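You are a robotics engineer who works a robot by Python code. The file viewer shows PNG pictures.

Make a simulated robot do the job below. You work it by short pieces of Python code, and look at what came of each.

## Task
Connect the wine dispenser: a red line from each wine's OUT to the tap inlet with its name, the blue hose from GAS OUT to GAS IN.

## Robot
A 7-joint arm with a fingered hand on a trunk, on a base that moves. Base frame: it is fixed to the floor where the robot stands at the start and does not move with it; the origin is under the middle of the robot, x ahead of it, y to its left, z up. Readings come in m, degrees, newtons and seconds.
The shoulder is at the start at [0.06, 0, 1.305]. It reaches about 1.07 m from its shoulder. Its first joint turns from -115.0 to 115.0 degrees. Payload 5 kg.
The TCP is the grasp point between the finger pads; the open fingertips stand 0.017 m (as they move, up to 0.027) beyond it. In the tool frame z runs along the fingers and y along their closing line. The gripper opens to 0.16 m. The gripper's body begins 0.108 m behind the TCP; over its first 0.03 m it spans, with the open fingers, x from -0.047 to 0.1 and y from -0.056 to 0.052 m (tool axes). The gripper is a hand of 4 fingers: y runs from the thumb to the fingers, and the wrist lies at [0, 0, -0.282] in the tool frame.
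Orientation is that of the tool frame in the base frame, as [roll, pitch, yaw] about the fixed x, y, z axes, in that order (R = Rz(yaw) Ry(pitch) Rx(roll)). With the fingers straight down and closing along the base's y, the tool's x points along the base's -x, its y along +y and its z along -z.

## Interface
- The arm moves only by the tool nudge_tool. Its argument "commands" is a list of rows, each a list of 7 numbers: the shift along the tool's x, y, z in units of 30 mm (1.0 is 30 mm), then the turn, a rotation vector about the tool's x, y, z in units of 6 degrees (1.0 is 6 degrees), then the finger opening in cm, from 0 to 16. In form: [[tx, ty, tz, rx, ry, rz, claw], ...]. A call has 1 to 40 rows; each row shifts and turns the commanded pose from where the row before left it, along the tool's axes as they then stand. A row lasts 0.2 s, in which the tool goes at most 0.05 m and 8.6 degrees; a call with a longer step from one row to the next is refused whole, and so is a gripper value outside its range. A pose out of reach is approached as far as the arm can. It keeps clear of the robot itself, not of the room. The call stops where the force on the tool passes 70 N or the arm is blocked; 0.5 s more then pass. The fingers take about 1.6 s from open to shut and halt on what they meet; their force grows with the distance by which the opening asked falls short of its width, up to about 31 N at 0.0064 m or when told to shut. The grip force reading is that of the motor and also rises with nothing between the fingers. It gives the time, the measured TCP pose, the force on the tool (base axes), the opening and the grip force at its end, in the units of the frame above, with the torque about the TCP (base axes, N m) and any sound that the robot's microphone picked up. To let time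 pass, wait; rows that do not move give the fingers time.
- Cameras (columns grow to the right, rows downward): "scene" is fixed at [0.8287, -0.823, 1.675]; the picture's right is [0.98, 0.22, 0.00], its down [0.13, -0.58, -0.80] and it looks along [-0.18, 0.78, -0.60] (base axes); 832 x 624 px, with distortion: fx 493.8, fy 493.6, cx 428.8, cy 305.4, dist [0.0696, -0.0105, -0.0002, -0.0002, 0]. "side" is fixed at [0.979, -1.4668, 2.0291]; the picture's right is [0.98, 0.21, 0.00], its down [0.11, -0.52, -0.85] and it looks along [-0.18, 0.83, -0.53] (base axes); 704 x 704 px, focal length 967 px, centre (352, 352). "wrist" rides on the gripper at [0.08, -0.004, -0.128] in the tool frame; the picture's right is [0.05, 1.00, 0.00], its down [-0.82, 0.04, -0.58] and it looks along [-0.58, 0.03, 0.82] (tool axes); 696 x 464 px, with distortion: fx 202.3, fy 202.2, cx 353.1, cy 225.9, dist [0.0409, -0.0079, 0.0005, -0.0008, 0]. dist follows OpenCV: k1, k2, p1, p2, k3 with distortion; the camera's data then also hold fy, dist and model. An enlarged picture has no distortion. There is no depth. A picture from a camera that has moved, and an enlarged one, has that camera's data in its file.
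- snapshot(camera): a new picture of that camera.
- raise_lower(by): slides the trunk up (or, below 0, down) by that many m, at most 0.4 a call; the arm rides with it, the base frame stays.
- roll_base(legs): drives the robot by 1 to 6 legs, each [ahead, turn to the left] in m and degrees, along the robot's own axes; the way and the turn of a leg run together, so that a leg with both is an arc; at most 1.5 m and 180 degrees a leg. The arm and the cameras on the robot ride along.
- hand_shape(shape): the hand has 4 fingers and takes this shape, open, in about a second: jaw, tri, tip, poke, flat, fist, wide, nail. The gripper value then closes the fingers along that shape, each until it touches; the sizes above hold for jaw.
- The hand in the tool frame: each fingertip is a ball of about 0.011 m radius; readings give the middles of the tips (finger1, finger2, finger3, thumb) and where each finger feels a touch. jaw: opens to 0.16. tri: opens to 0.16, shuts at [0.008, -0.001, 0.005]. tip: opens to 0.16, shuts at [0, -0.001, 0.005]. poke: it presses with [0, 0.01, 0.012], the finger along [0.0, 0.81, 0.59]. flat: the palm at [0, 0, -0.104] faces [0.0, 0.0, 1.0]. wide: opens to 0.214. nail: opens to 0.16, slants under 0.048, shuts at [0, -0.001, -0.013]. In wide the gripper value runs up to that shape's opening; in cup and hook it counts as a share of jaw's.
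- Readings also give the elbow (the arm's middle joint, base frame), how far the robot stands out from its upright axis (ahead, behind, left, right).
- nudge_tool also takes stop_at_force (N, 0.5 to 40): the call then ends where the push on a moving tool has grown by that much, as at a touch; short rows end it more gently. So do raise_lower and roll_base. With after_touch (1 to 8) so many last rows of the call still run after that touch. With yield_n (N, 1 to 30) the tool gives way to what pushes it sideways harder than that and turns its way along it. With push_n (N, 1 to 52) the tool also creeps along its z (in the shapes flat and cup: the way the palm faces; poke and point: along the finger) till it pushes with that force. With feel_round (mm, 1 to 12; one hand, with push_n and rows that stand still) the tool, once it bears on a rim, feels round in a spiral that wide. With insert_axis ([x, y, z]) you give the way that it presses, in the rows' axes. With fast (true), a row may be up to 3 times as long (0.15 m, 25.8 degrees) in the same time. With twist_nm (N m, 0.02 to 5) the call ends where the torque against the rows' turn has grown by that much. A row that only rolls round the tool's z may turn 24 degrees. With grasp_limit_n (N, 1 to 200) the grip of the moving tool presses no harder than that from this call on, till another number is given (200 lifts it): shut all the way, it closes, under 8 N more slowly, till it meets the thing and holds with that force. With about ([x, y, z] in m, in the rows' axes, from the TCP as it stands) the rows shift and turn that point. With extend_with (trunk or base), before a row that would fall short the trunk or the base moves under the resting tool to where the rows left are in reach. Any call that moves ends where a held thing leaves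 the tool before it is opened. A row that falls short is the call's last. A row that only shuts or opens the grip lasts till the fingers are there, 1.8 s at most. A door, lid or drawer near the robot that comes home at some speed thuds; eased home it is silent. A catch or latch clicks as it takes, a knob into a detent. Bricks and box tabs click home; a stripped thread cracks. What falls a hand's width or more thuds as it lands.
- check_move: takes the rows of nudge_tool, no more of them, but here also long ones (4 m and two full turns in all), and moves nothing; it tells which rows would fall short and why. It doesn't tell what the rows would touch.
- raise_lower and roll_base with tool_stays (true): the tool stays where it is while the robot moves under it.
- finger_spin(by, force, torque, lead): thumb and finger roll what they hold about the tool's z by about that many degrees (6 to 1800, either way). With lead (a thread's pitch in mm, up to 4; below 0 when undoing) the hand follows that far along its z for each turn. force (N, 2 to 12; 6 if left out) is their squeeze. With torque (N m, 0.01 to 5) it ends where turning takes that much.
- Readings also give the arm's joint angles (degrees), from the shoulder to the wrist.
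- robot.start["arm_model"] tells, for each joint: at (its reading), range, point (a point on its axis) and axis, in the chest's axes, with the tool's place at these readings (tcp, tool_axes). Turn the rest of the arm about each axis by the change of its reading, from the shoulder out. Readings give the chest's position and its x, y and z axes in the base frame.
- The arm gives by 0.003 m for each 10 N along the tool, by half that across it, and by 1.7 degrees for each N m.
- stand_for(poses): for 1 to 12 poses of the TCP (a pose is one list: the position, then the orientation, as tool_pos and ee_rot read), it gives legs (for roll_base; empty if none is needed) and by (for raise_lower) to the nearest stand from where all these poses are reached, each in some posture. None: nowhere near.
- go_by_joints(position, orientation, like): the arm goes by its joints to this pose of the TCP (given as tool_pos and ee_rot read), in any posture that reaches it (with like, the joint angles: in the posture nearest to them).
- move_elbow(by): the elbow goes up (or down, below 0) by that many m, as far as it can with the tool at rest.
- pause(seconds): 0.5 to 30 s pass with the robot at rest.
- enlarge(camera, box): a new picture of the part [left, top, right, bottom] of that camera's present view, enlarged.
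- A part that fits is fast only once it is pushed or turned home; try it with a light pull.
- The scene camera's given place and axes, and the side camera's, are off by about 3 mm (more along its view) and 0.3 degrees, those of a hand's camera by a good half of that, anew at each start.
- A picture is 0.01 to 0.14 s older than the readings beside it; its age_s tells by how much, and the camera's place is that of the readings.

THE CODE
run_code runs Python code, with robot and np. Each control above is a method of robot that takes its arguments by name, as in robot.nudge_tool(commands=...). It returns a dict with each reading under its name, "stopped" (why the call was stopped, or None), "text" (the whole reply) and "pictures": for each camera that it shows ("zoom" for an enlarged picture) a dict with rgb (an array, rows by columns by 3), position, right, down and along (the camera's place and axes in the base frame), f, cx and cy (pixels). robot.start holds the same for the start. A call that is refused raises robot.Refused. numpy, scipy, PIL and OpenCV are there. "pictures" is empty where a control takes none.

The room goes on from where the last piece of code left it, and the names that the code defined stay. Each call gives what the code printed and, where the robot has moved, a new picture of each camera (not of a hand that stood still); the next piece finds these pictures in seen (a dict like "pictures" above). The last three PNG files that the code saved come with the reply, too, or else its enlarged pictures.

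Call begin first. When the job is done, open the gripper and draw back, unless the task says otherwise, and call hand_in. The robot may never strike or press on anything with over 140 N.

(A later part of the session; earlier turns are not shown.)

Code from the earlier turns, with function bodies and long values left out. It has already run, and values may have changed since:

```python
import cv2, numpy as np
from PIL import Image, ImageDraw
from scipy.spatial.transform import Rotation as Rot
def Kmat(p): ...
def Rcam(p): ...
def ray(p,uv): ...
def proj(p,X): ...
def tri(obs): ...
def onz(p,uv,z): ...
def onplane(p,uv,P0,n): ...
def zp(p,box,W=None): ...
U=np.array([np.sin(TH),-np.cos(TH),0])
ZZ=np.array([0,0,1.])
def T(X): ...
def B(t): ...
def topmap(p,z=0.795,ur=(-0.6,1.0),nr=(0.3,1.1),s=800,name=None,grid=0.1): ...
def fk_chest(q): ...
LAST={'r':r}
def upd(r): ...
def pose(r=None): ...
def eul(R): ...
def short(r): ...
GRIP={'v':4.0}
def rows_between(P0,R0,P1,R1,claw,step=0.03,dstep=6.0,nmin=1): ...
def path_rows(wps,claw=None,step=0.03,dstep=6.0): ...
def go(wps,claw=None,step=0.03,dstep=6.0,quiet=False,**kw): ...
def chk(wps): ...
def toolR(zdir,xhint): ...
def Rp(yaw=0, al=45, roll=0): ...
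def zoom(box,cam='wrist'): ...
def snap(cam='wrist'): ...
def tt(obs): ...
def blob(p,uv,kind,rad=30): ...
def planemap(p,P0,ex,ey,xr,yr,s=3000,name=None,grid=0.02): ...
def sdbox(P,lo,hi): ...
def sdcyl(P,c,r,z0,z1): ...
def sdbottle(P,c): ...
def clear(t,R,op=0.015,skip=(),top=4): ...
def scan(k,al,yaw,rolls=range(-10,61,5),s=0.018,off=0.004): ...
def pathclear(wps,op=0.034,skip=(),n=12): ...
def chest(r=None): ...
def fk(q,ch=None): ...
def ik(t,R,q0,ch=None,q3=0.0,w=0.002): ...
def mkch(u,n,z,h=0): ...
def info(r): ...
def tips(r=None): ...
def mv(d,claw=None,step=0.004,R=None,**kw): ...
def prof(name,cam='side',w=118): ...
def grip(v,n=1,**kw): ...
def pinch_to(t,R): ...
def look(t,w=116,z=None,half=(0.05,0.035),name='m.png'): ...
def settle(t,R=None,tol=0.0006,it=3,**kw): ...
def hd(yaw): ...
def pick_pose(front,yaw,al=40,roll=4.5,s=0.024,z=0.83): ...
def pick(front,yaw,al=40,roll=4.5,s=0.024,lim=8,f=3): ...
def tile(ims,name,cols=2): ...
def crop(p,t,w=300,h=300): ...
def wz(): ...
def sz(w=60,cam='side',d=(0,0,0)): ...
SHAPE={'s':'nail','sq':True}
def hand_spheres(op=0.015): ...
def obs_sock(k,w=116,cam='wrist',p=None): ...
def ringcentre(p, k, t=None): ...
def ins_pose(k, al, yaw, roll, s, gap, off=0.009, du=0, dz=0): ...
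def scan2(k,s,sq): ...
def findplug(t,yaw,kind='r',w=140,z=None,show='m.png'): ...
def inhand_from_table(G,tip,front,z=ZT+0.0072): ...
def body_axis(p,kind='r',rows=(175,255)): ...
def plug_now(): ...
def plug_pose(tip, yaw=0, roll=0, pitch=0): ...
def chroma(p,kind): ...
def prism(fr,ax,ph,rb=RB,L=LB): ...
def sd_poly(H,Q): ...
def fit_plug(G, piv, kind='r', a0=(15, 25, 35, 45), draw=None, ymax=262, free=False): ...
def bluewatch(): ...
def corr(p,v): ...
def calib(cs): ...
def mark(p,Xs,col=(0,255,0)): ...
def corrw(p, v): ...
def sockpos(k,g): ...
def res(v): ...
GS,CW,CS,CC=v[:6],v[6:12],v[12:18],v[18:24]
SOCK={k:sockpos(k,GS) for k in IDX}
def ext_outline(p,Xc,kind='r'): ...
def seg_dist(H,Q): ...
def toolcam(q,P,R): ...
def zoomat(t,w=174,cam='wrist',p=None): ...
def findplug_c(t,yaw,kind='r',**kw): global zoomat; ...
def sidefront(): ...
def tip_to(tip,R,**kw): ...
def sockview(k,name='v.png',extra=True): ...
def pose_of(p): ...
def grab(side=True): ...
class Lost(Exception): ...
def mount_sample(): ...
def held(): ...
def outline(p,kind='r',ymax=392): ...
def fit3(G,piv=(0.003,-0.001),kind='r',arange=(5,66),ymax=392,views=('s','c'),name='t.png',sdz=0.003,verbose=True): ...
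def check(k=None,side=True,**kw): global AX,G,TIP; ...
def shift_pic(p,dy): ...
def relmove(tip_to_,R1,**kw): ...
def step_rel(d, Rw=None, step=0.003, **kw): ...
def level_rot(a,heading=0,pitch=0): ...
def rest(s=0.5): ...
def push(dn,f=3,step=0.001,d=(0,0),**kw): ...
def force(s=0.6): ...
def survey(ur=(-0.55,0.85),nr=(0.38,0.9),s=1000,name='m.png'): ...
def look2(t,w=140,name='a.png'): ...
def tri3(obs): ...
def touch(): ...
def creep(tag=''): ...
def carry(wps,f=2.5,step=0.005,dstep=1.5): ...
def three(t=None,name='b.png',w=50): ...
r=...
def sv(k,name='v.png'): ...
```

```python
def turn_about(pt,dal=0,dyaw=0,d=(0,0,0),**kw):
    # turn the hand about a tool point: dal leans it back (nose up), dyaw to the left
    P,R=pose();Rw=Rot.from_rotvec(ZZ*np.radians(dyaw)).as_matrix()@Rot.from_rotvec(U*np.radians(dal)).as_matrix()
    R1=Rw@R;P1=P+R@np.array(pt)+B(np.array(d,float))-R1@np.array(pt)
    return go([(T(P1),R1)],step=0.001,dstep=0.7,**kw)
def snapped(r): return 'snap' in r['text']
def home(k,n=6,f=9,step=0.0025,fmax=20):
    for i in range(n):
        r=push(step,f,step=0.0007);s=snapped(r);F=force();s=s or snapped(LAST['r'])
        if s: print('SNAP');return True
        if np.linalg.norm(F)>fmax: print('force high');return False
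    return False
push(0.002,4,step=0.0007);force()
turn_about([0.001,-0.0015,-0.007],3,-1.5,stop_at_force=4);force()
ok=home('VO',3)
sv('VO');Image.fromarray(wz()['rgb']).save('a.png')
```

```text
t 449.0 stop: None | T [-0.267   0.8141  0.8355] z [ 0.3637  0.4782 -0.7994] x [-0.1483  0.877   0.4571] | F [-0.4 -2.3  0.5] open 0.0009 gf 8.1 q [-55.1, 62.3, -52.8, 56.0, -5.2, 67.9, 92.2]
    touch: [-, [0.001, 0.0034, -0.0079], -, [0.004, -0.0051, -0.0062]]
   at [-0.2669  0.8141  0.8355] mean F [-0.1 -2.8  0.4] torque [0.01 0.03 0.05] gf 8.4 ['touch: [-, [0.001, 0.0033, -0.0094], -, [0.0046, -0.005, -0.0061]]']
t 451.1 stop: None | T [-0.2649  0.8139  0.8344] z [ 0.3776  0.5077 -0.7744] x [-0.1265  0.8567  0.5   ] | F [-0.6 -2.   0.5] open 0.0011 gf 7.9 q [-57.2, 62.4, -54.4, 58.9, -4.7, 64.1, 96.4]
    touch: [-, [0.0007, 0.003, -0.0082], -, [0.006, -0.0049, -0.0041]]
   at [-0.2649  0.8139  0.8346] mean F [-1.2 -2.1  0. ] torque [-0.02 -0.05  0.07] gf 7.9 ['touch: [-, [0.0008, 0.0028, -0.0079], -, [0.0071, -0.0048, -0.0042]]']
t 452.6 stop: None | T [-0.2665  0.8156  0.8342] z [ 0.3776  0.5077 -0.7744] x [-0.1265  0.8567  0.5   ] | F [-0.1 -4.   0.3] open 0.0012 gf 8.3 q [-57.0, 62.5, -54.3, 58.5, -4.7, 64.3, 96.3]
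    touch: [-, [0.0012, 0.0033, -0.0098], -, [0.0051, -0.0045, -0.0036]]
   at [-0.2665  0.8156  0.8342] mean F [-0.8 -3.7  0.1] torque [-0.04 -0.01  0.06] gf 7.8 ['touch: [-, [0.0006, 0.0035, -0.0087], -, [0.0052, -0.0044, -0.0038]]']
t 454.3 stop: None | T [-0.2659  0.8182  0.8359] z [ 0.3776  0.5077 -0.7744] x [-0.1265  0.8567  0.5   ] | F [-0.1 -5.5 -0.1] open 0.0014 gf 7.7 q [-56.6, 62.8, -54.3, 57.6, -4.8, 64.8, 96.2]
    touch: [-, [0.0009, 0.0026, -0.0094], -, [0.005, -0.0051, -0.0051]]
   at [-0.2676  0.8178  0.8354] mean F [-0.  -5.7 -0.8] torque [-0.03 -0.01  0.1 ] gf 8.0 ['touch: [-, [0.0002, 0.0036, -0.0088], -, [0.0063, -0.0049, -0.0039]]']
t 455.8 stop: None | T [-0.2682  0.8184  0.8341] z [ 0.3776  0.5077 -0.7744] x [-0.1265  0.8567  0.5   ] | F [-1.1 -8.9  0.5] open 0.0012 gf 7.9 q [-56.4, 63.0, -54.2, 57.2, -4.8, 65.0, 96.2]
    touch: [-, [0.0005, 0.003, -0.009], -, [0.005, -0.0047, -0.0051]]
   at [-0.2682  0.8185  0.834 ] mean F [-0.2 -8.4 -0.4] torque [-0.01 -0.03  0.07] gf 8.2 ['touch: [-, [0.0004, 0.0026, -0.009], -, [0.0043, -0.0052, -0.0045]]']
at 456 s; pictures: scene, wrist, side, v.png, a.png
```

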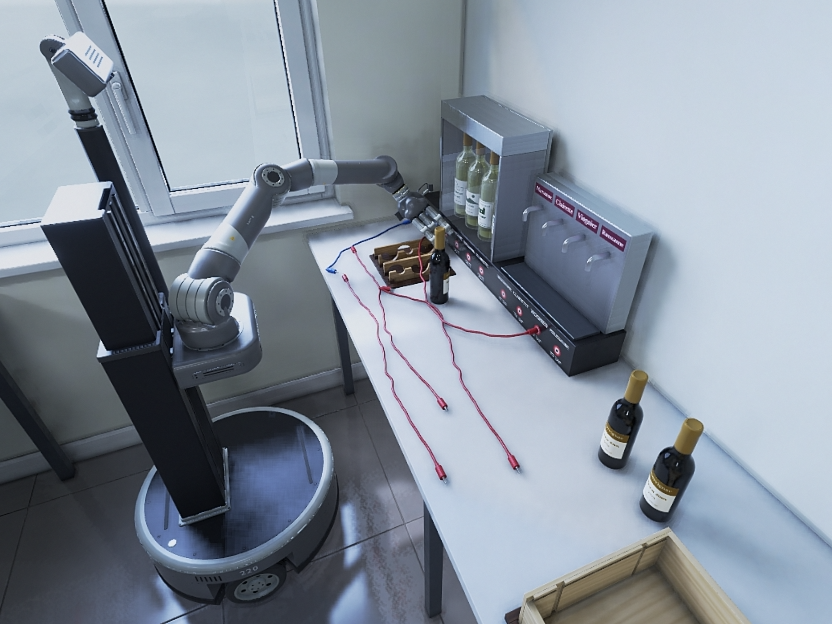

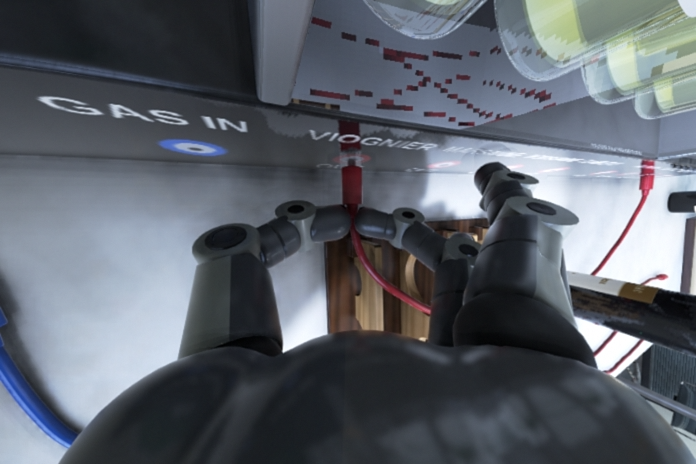

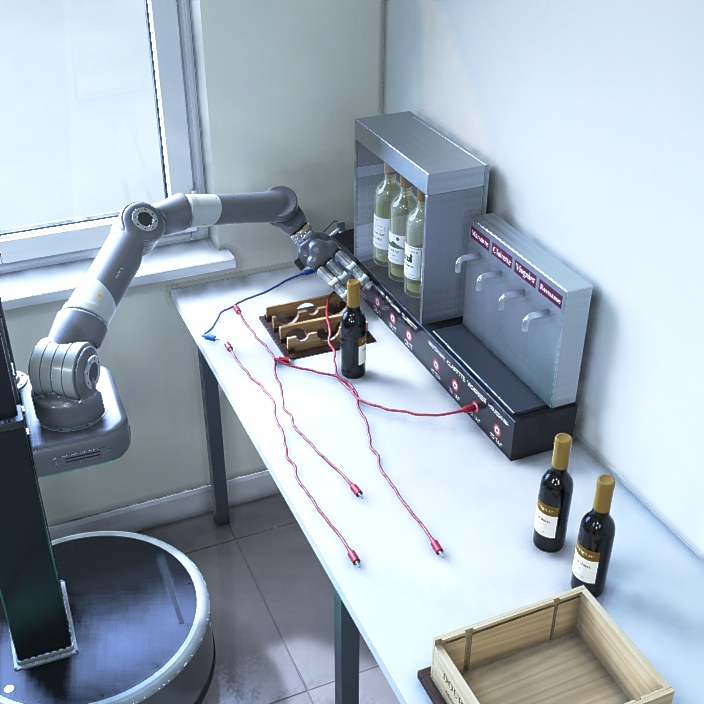

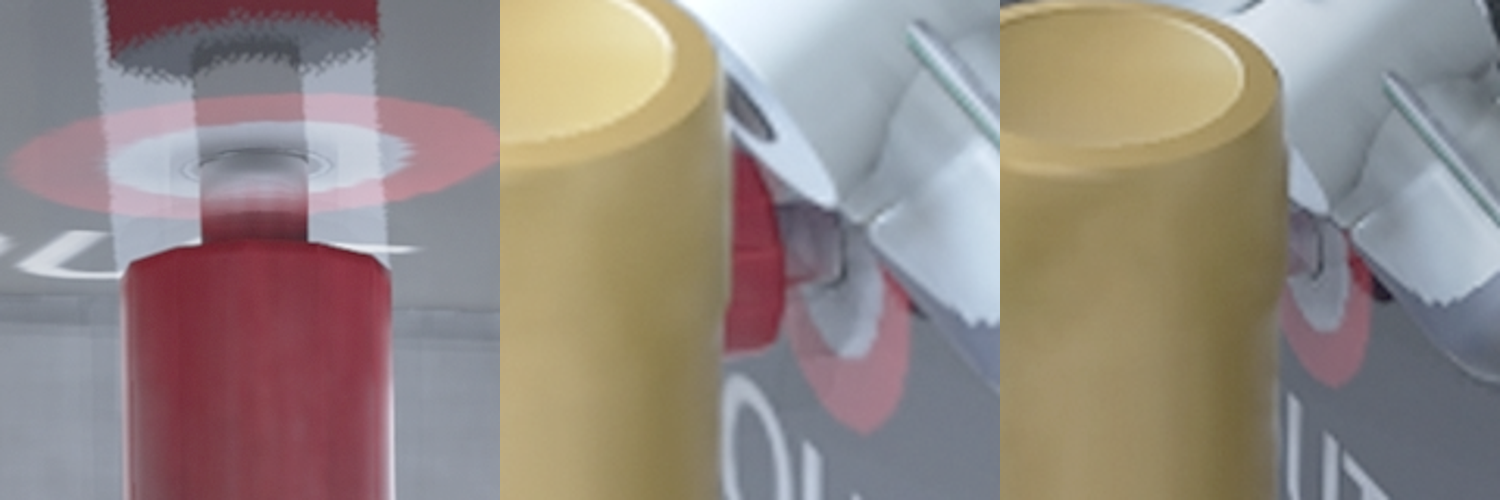

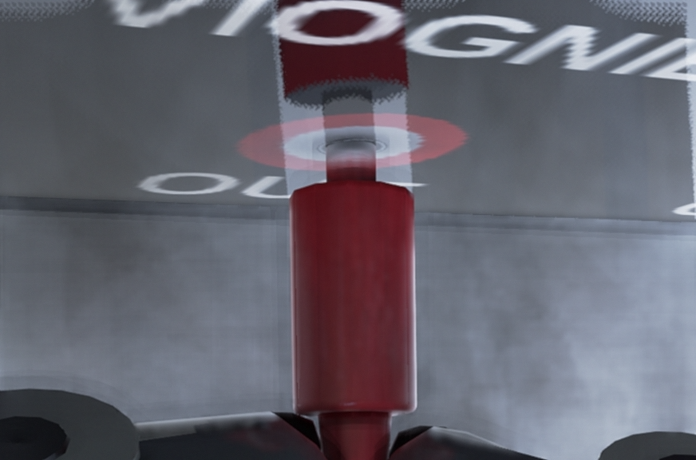

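```python
ok=home('VO',4)
sv('VO');Image.fromarray(wz()['rgb']).save('a.png')
```

```text
t 457.4 stop: None | T [-0.2685  0.8203  0.8349] z [ 0.3767  0.5085 -0.7743] x [-0.1249  0.8561  0.5015] | F [  0.1 -11.6  -0.5] open 0.0016 gf 8.3 q [-56.2, 63.3, -54.1, 56.6, -4.8, 65.3, 96.2]
    touch: [-, [-0.0002, 0.0036, -0.009], -, [0.0052, -0.0042, -0.0049]]
   at [-0.2686  0.8203  0.8349] mean F [  0.7 -11.4  -0.2] torque [0.03 0.   0.06] gf 7.9 ['touch: [-, [0.0008, 0.0025, -0.0088], -, [0.0053, -0.0051, -0.0055]]']
t 459.0 stop: None | T [-0.2693  0.8213  0.8355] z [ 0.3782  0.5039 -0.7766] x [-0.1238  0.8589  0.497 ] | F [  0.8 -18.9  -2.2] open 0.002 gf 8.1 q [-55.9, 63.4, -54.0, 56.0, -4.8, 65.7, 96.0]
    touch: [-, [0.0002, 0.0028, -0.0097], -, [0.006, -0.0062, -0.0053]]
   at [-0.2694  0.8214  0.8355] mean F [  0.5 -18.2  -1.8] torque [ 0.07 -0.01  0.16] gf 8.2 ['touch: [-, [-0.0003, 0.0025, -0.0094], -, [0.0061, -0.0062, -0.0045]]']
t 460.7 stop: None | T [-0.2685  0.8204  0.8338] z [ 0.373   0.5068 -0.7772] x [-0.1266  0.8576  0.4985] | F [  0.5 -21.8  -0.5] open 0.0029 gf 7.7 q [-55.8, 63.6, -54.0, 55.8, -4.7, 65.7, 96.0]
    touch: [-, [0.0, 0.0032, -0.01], -, [0.0058, -0.005, -0.0042]]
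   at [-0.2686  0.8205  0.8337] mean F [  0.8 -21.5  -1.6] torque [0.07 0.01 0.15] gf 7.6 ['touch: [-, [0.0003, 0.0035, -0.0096], -, [0.0065, -0.0051, -0.0038]]']
force high
at 461 s; pictures: scene, wrist, side, v.png, a.png
```

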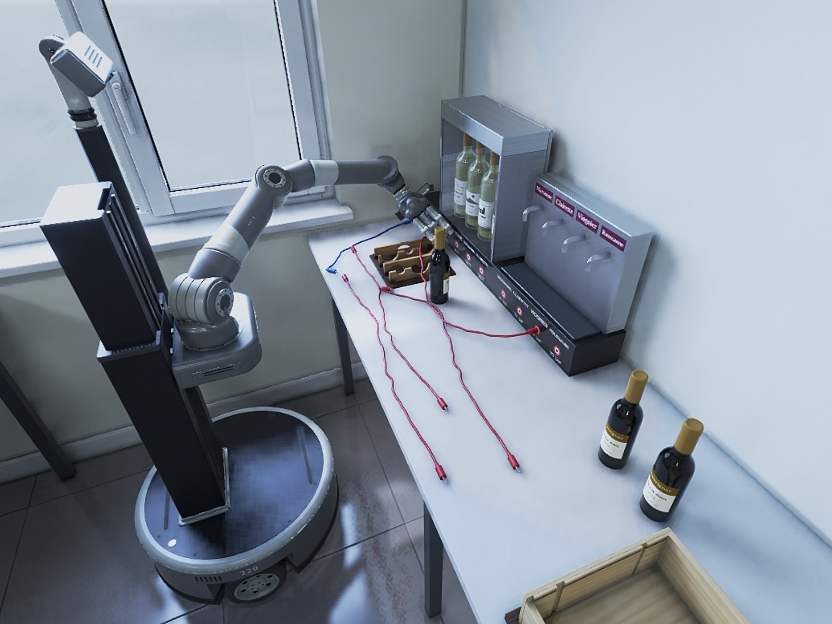

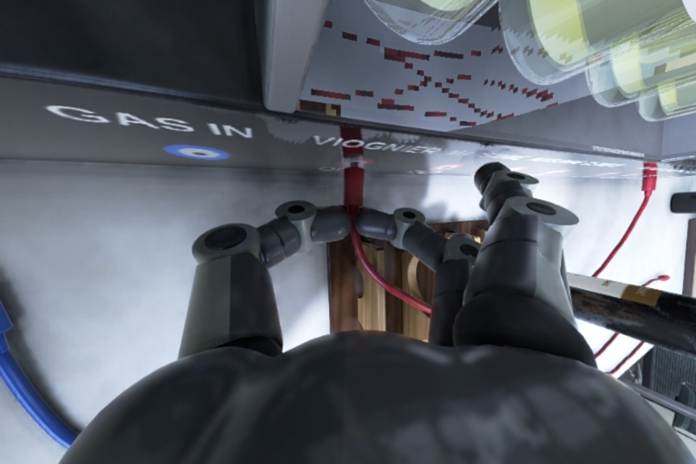

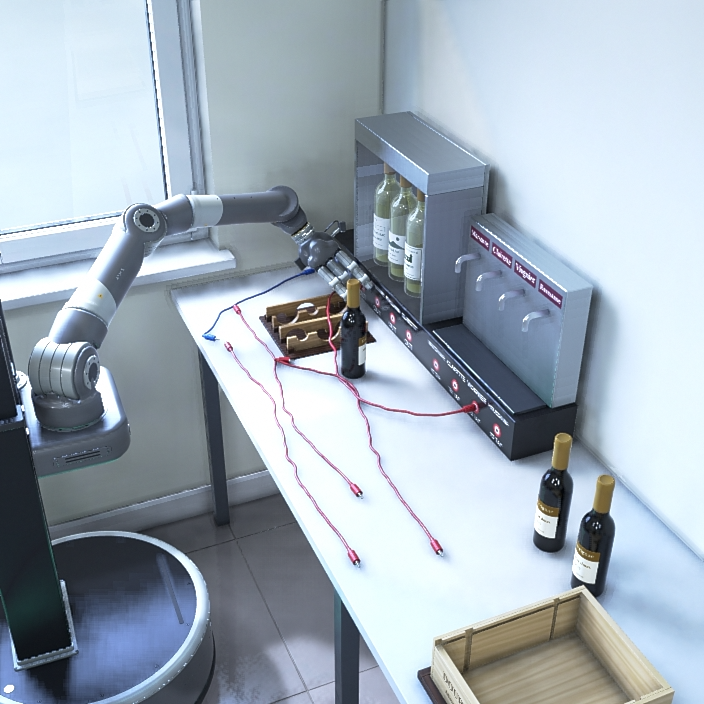

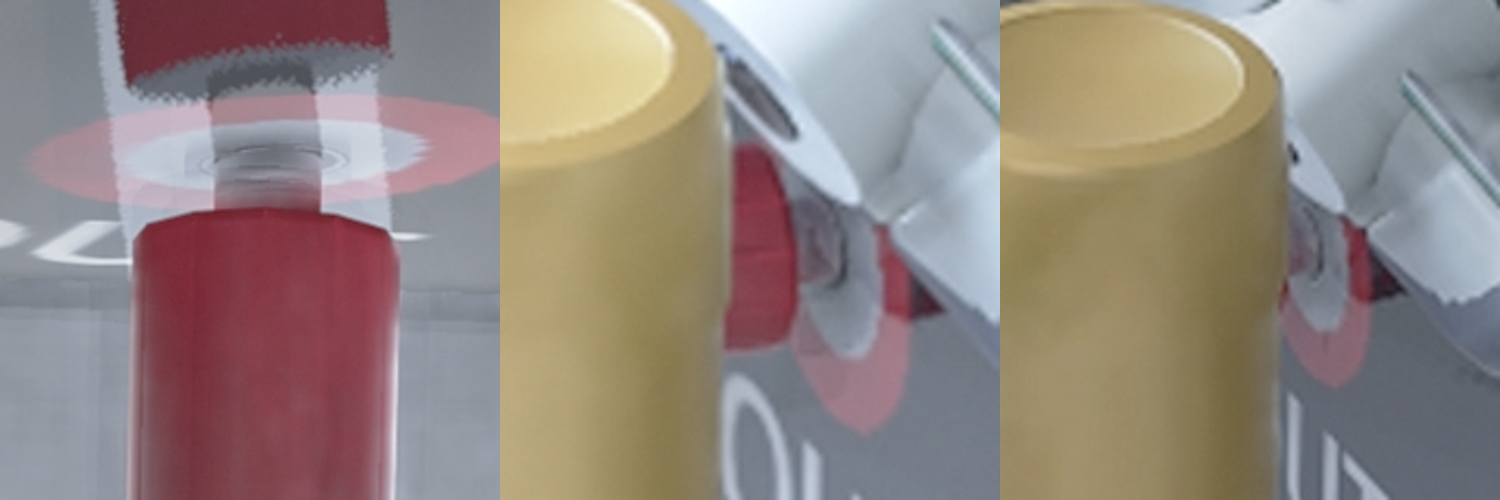

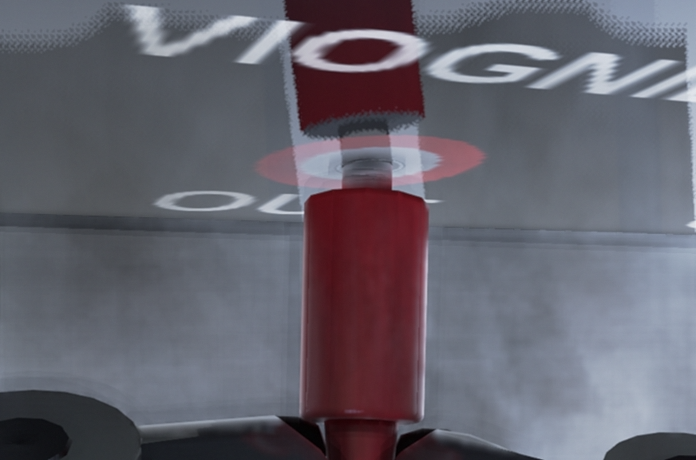

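```python
push(-0.005,30,step=0.001);force()
push(0.0,30,step=0.0007,d=(0.0018,0.0006));force()
sv('VO','v.png');sv('VT','b.png');Image.fromarray(wz()['rgb']).save('a.png')
```

```text
t 462.7 stop: None | T [-0.2668  0.8212  0.8337] z [ 0.3755  0.506  -0.7765] x [-0.1251  0.8578  0.4985] | F [ -0.3 -11.1  -0.1] open 0.0028 gf 8.4 q [-56.1, 63.3, -54.1, 56.7, -4.7, 65.1, 96.1]
    touch: [-, [-0.0004, 0.0023, -0.0081], -, [0.0063, -0.0058, -0.0045]]
   at [-0.2668  0.8212  0.8338] mean F [ -1.4 -11.   -0.6] torque [-0.04  0.02  0.18] gf 8.0 ['touch: [-, [0.0005, 0.003, -0.009], -, [0.0055, -0.0062, -0.004]]']
t 464.0 stop: None | T [-0.2675  0.8203  0.8335] z [ 0.3755  0.506  -0.7765] x [-0.1251  0.8578  0.4985] | F [-1.7 -9.6 -0.9] open 0.0024 gf 8.1 q [-56.0, 63.2, -54.1, 56.7, -4.7, 65.1, 96.0]
    touch: [-, [0.0012, 0.0029, -0.0092], -, [0.0069, -0.0065, -0.0047]]
   at [-0.2673  0.8203  0.8336] mean F [ -1.7 -10.4  -1.6] torque [ 0.   -0.01  0.15] gf 6.9 ['touch: [-, [0.0008, 0.0031, -0.0098], -, [0.0068, -0.0055, -0.0036]]']
at 465 s; pictures: scene, wrist, side, v.png, b.png, a.png
```

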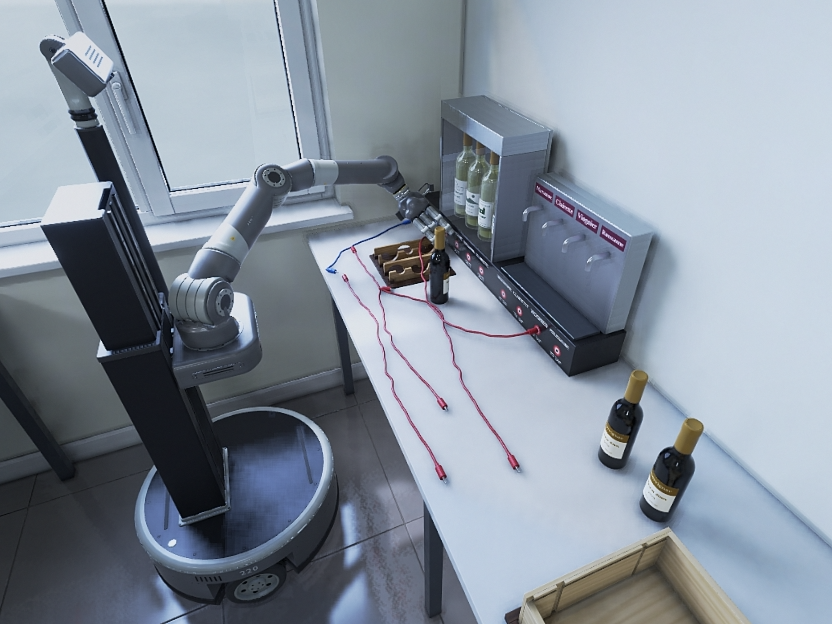

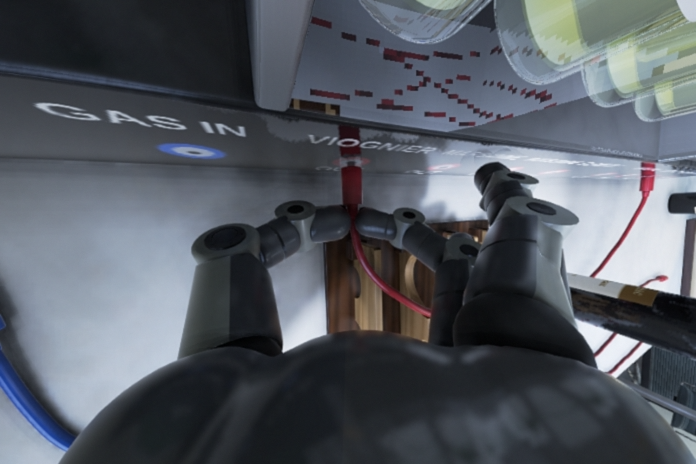

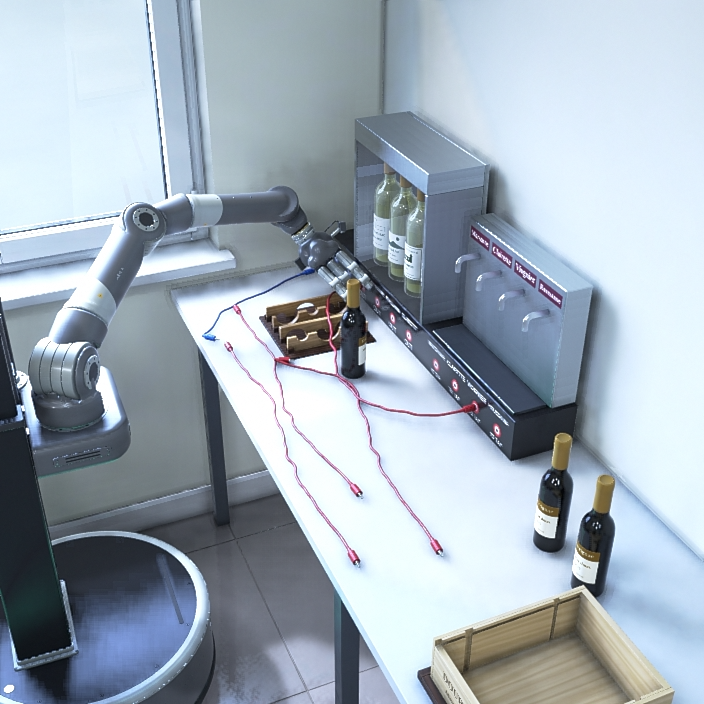

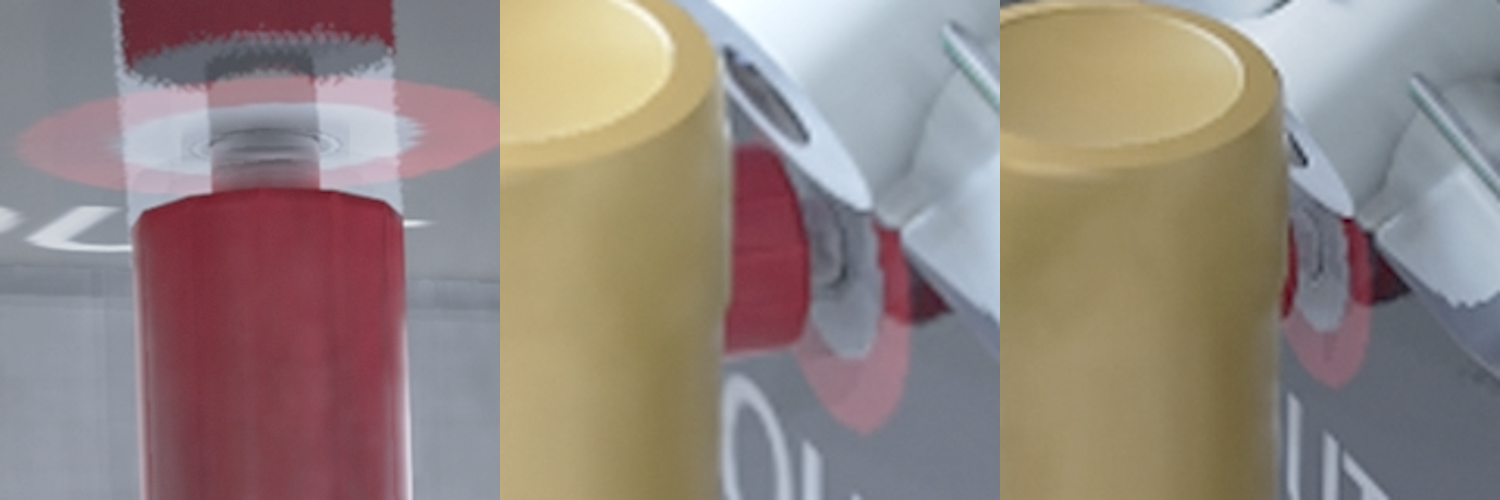

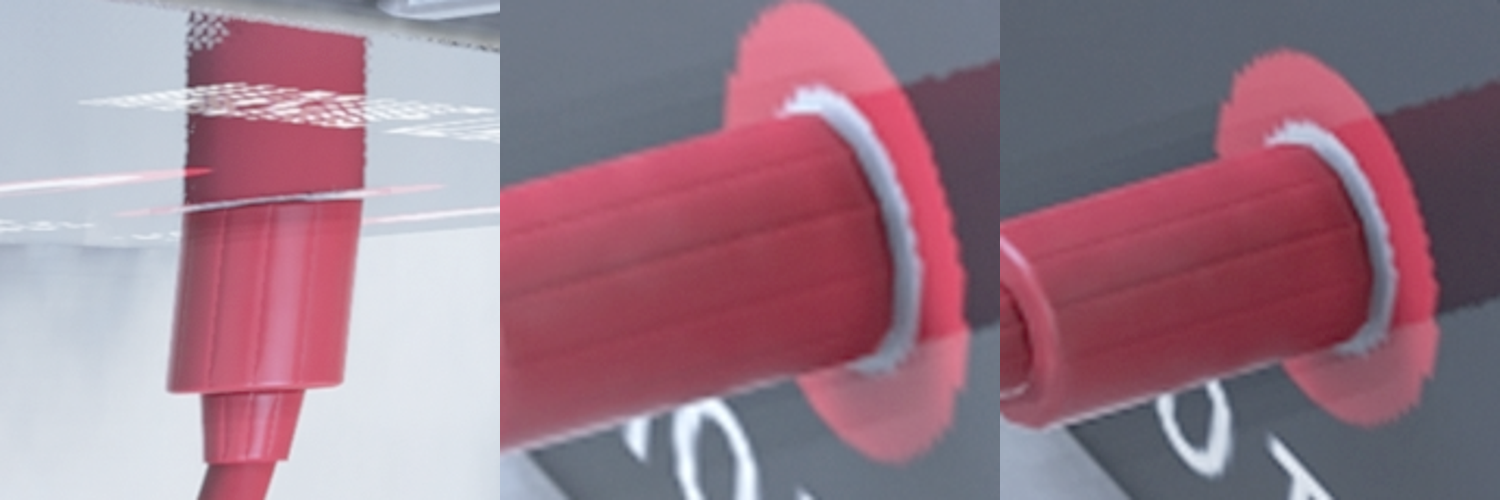

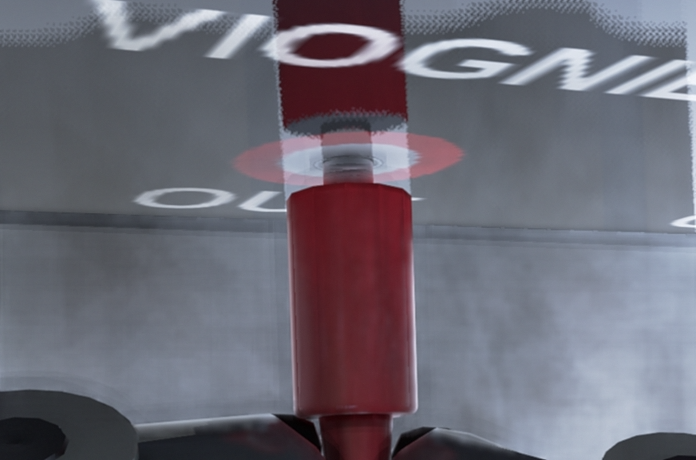

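```python
r=push(0.0,30,step=0.0007,d=(0.0,-0.0025));F=force()
sv('VO','b.png')
if not (snapped(r) or snapped(LAST['r'])): ok=home('VO',3,step=0.002,fmax=17)
sv('VO','v.png');Image.fromarray(wz()['rgb']).save('a.png')
```

```text
t 465.8 stop: None | T [-0.2655  0.8215  0.8334] z [ 0.3778  0.5064 -0.7751] x [-0.1266  0.8576  0.4985] | F [-0.8 -9.1 -0.4] open 0.0029 gf 8.0 q [-56.1, 63.2, -54.0, 57.0, -4.6, 64.7, 96.2]
    touch: [-, [0.0004, 0.0031, -0.009], -, [0.0063, -0.0062, -0.004]]
   at [-0.2655  0.8215  0.8334] mean F [ -1.7 -10.1   0.2] torque [ 0.04 -0.    0.12] gf 8.5 ['touch: [-, [-0.0001, 0.0033, -0.0093], -, [0.0071, -0.0071, -0.0048]]']
t 467.3 stop: None | T [-0.2682  0.8228  0.833 ] z [ 0.3766  0.5097 -0.7736] x [-0.1279  0.8556  0.5015] | F [-2.1 -9.5 -0.5] open 0.0025 gf 8.0 q [-55.7, 63.5, -54.0, 56.3, -4.7, 65.1, 96.1]
    touch: [-, [0.001, 0.0033, -0.0087], -, [0.0065, -0.0064, -0.0043]]
   at [-0.2682  0.8228  0.833 ] mean F [-1.7 -9.3 -0.4] torque [ 0.03 -0.03  0.11] gf 8.2 ['touch: [-, [0.0009, 0.0028, -0.0094], -, [0.0061, -0.0052, -0.0037]]']
t 468.8 stop: None | T [-0.2665  0.8249  0.8338] z [ 0.376   0.508  -0.7749] x [-0.1234  0.8563  0.5015] | F [-1.9 -9.2 -0.6] open 0.0025 gf 8.0 q [-55.3, 63.8, -53.9, 55.5, -4.7, 65.5, 96.0]
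    touch: [-, [0.001, 0.0034, -0.0088], -, [0.0059, -0.0055, -0.0039]] | heard: snap
   at [-0.2664  0.8249  0.8337] mean F [-0.6 -9.1  0.1] torque [ 0.03 -0.01  0.11] gf 8.4 ['touch: [-, [0.0011, 0.0033, -0.0088], -, [0.0054, -0.0053, -0.0041]]']
SNAP
at 469 s; pictures: scene, wrist, side, b.png, v.png, a.png
```

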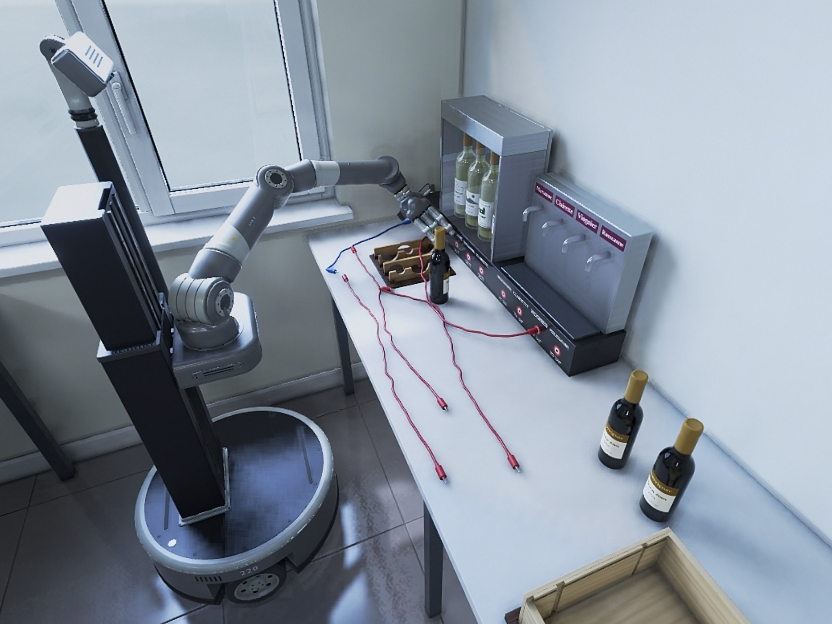

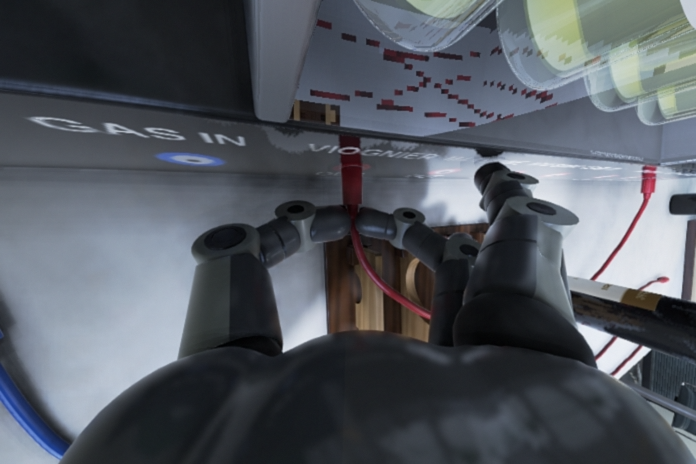

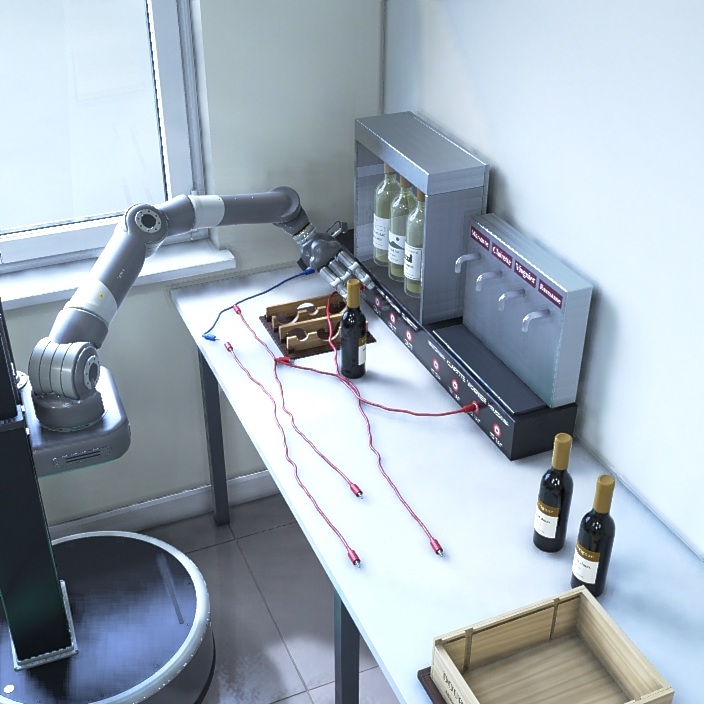

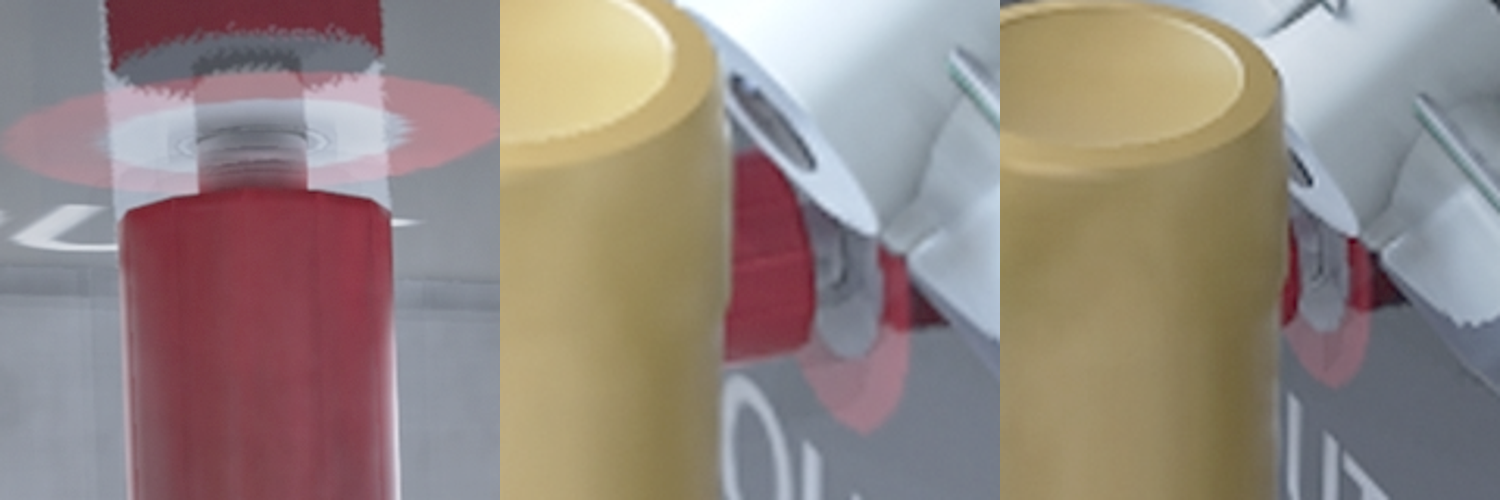

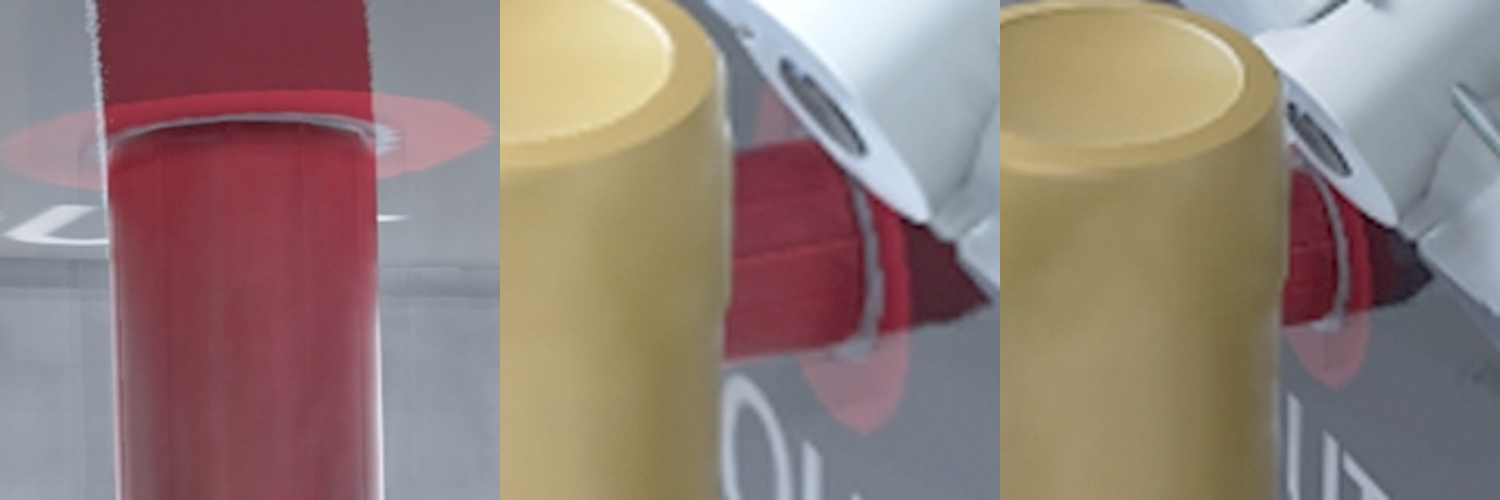

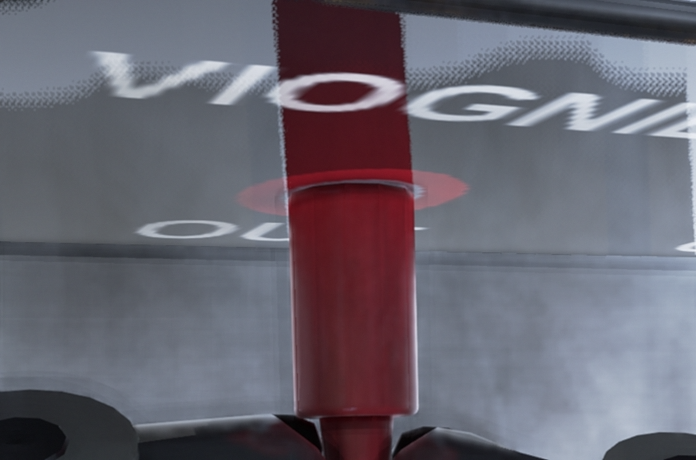

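```python
def pulltest(target=2.2,n=8):
    for i in range(n):
        F=T(rest(0.5).get('mean force'))
        if F[1]>=target: break
        d=-min(0.003,max(0.0007,(target+0.4-F[1])*0.0004))
        P,R=pose();v=R.T@B(np.array([0,d,0]));k=int(np.ceil(abs(d)/0.001))
        upd(robot.nudge_tool(commands=[[float(x) for x in v/k/0.03]+[0,0,0,GRIP['v']]]*k))
    F=force();return F
pulltest();Image.fromarray(wz()['rgb']).save('a.png')
grip(1.5,3);SHAPE['sq']=False
P,R=pose();t0=T(P)
wps=[(t0+[-0.004,-0.004,0.012],R),(t0+[-0.012,-0.012,0.035],R),(t0+[-0.02,-0.08,0.10],R)]
pathclear(wps,0.015)
go(wps[:2],step=0.003,stop_at_force=3)
if not LAST['r']['stopped']: go(wps[2:],step=0.012)
sv('VO','v.png')
```

```text
at [-0.2638  0.8241  0.8328] mean F [-1.2  3.2  0.8] torque [-0.07 -0.01  0.01] gf 8.0 ['touch: [-, [0.0016, 0.0029, -0.0079], -, [0.0058, -0.0052, -0.0045]]']
t 474.4 stop: None | T [-0.2653  0.8223  0.8323] z [ 0.3767  0.5085 -0.7743] x [-0.1249  0.8561  0.5015] | F [ 0.1 -0.3  0.4] open 0.0163 gf 0.1 q [-55.9, 63.4, -54.1, 56.6, -4.7, 64.9, 96.2]
    mean force: [0.72, 0.58, 0.3]
clear [(7.9, 'board1', 'f2'), (11.7, 'board1', 'f2'), (27.3, 'cab', 'cam')]
t 477.7 stop: None | T [-0.2757  0.8107  0.8694] z [ 0.3767  0.5085 -0.7743] x [-0.1249  0.8561  0.5015] | F [-0.4 -0.2 -0.7] open 0.0163 gf 0.1 q [-57.4, 61.0, -55.2, 55.9, -6.7, 69.0, 94.7]
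t 479.8 stop: None | T [-0.2866  0.7399  0.9327] z [ 0.3767  0.5085 -0.7743] x [-0.1249  0.8561  0.5015] | F [ 0.4 -0.4  0.2] open 0.0163 gf 0.1 q [-68.9, 51.2, -59.7, 68.3, -10.8, 69.9, 94.8]
at 480 s; pictures: scene, wrist, side, a.png, v.png
```

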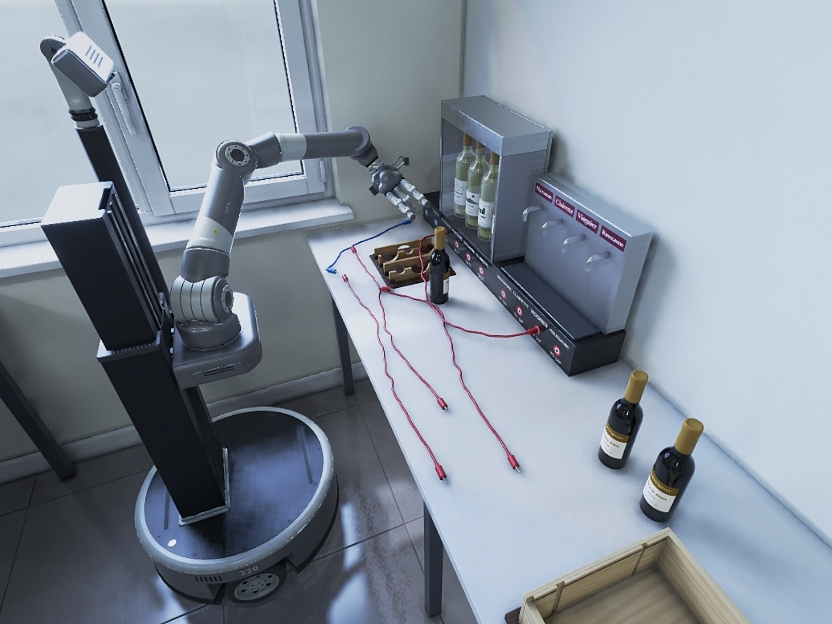

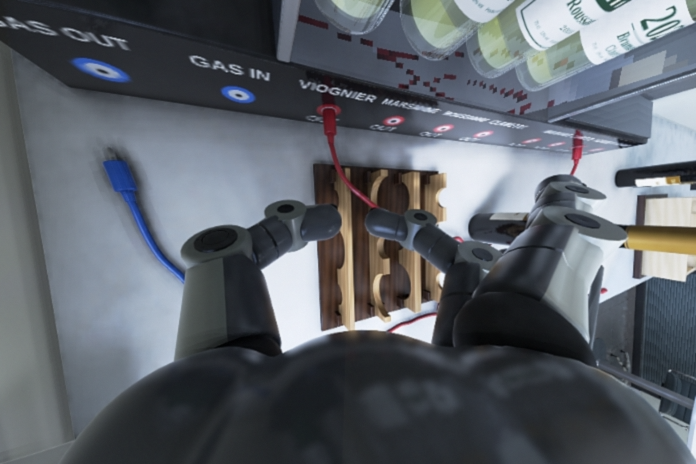

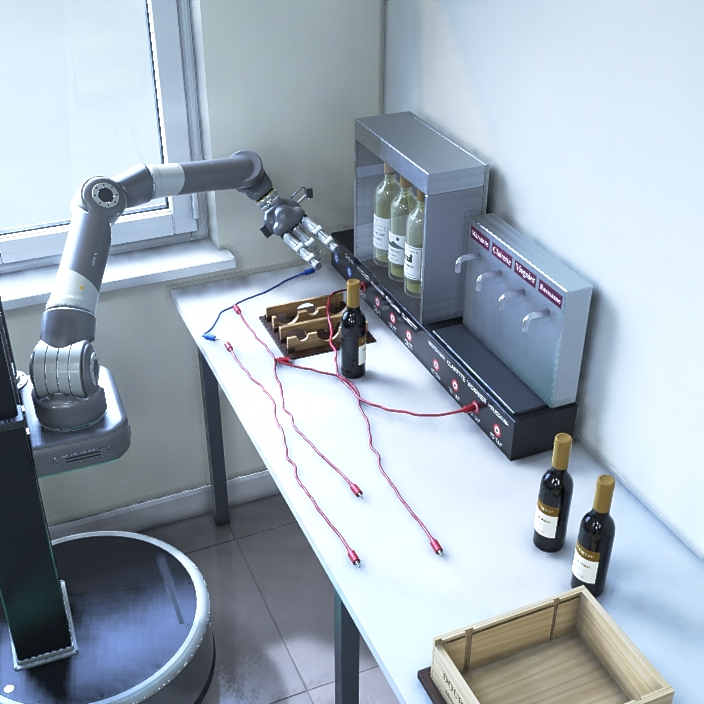

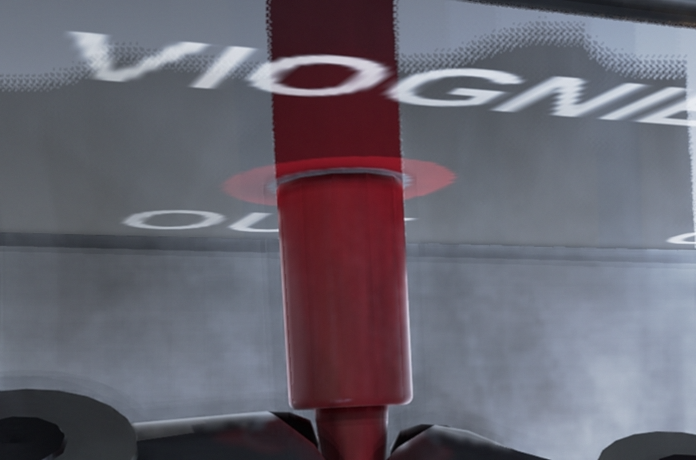

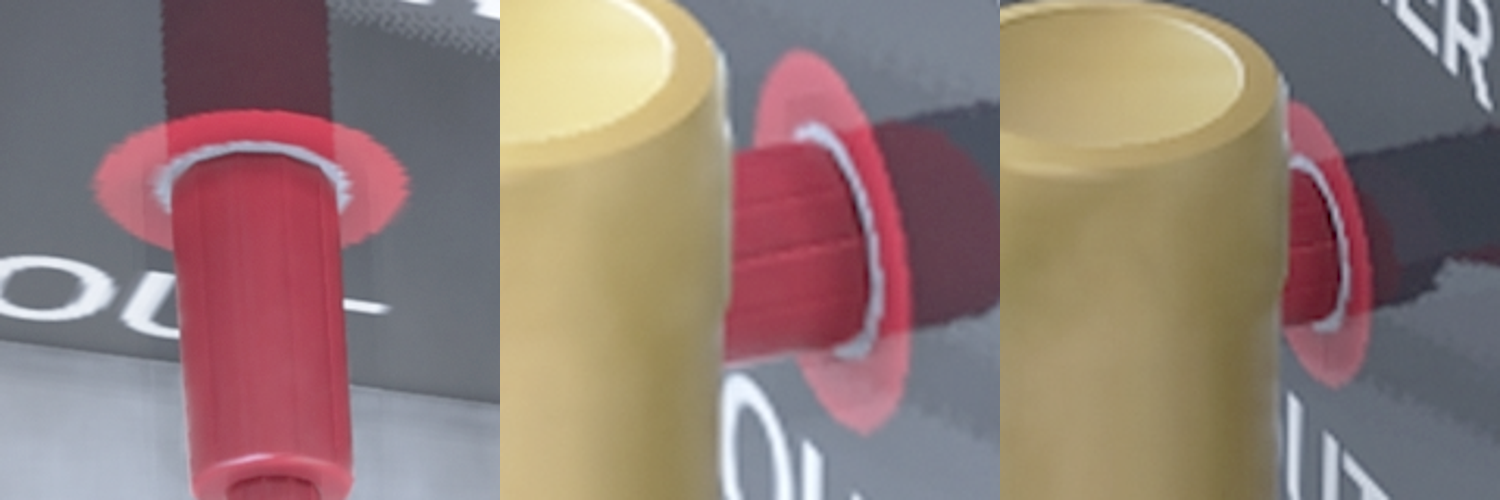

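```python
wps=[([-0.25,0.62,0.95],Rp(10,22,8))]
pathclear(wps,0.015);chk(wps);go(wps,step=0.025,dstep=4)
r=upd(robot.move_elbow(by=0.2));short(r);info(r)
wps=[([-0.17,0.46,0.93],Rp(10,15,4))]
pathclear(wps,0.015);chk(wps);go(wps,step=0.025,dstep=4);info(LAST['r'])
p=corrw(snap('wrist'),CW)
topmap(p,z=0.803,ur=(-0.5,0.15),nr=(0.38,0.72),s=2000,name='a.png',grid=0.05)
survey()
```

```text
clear [(91.1, 'wallL', 'wrist')]
every row is in reach
fingertips at the last pose, as now bent (base frame): [[0.462, 0.496, 0.992], [0.371, 0.549, 0.963], [0.425, 0.454, 0.97], [0.342, 0.577, 0.959]]
t 481.4 stop: None | T [-0.2507  0.6226  0.9479] z [ 0.0645  0.3903 -0.9184] x [-0.2106  0.905   0.3697] | F [-0.   0.1 -0.3] open 0.0163 gf 0.1 q [-77.4, 23.4, -57.1, 96.0, -7.3, 59.6, 82.8]
t 482.9 stop: None | T [-0.2491  0.6217  0.9489] z [ 0.0655  0.3886 -0.9191] x [-0.2092  0.9059  0.3681] | F [0.  0.6 0.8] open 0.0162 gf 0.0 q [-55.9, 16.6, -28.1, 95.8, -24.3, 59.9, 95.4]
    out of reach, approached as far as the arm can: row 1
   elbow [-0.1058  0.1643  1.3075] chest [-0.0008  0.0073  0.9477] head [0.0054, 0.0041, 33.9]
clear [(99.8, 'board1', 'thumb')]
every row is in reach
fingertips at the last pose, as now bent (base frame): [[0.381, 0.338, 0.961], [0.287, 0.391, 0.944], [0.341, 0.296, 0.946], [0.258, 0.419, 0.943]]
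t 485.0 stop: None | T [-0.1714  0.4605  0.9285] z [ 0.0136  0.2679 -0.9634] x [-0.1908  0.9464  0.2605] | F [ 0.2 -0.3  0.7] open 0.0162 gf 0.1 q [-58.5, -7.9, -25.6, 122.8, -31.9, 61.2, 102.1]
   elbow [0.0266 0.0707 1.3363] chest [-0.0008  0.0074  0.9477] head [0.0054, 0.0041, 33.9]
at 485 s; pictures: scene, wrist, side, a.png, m.png
```

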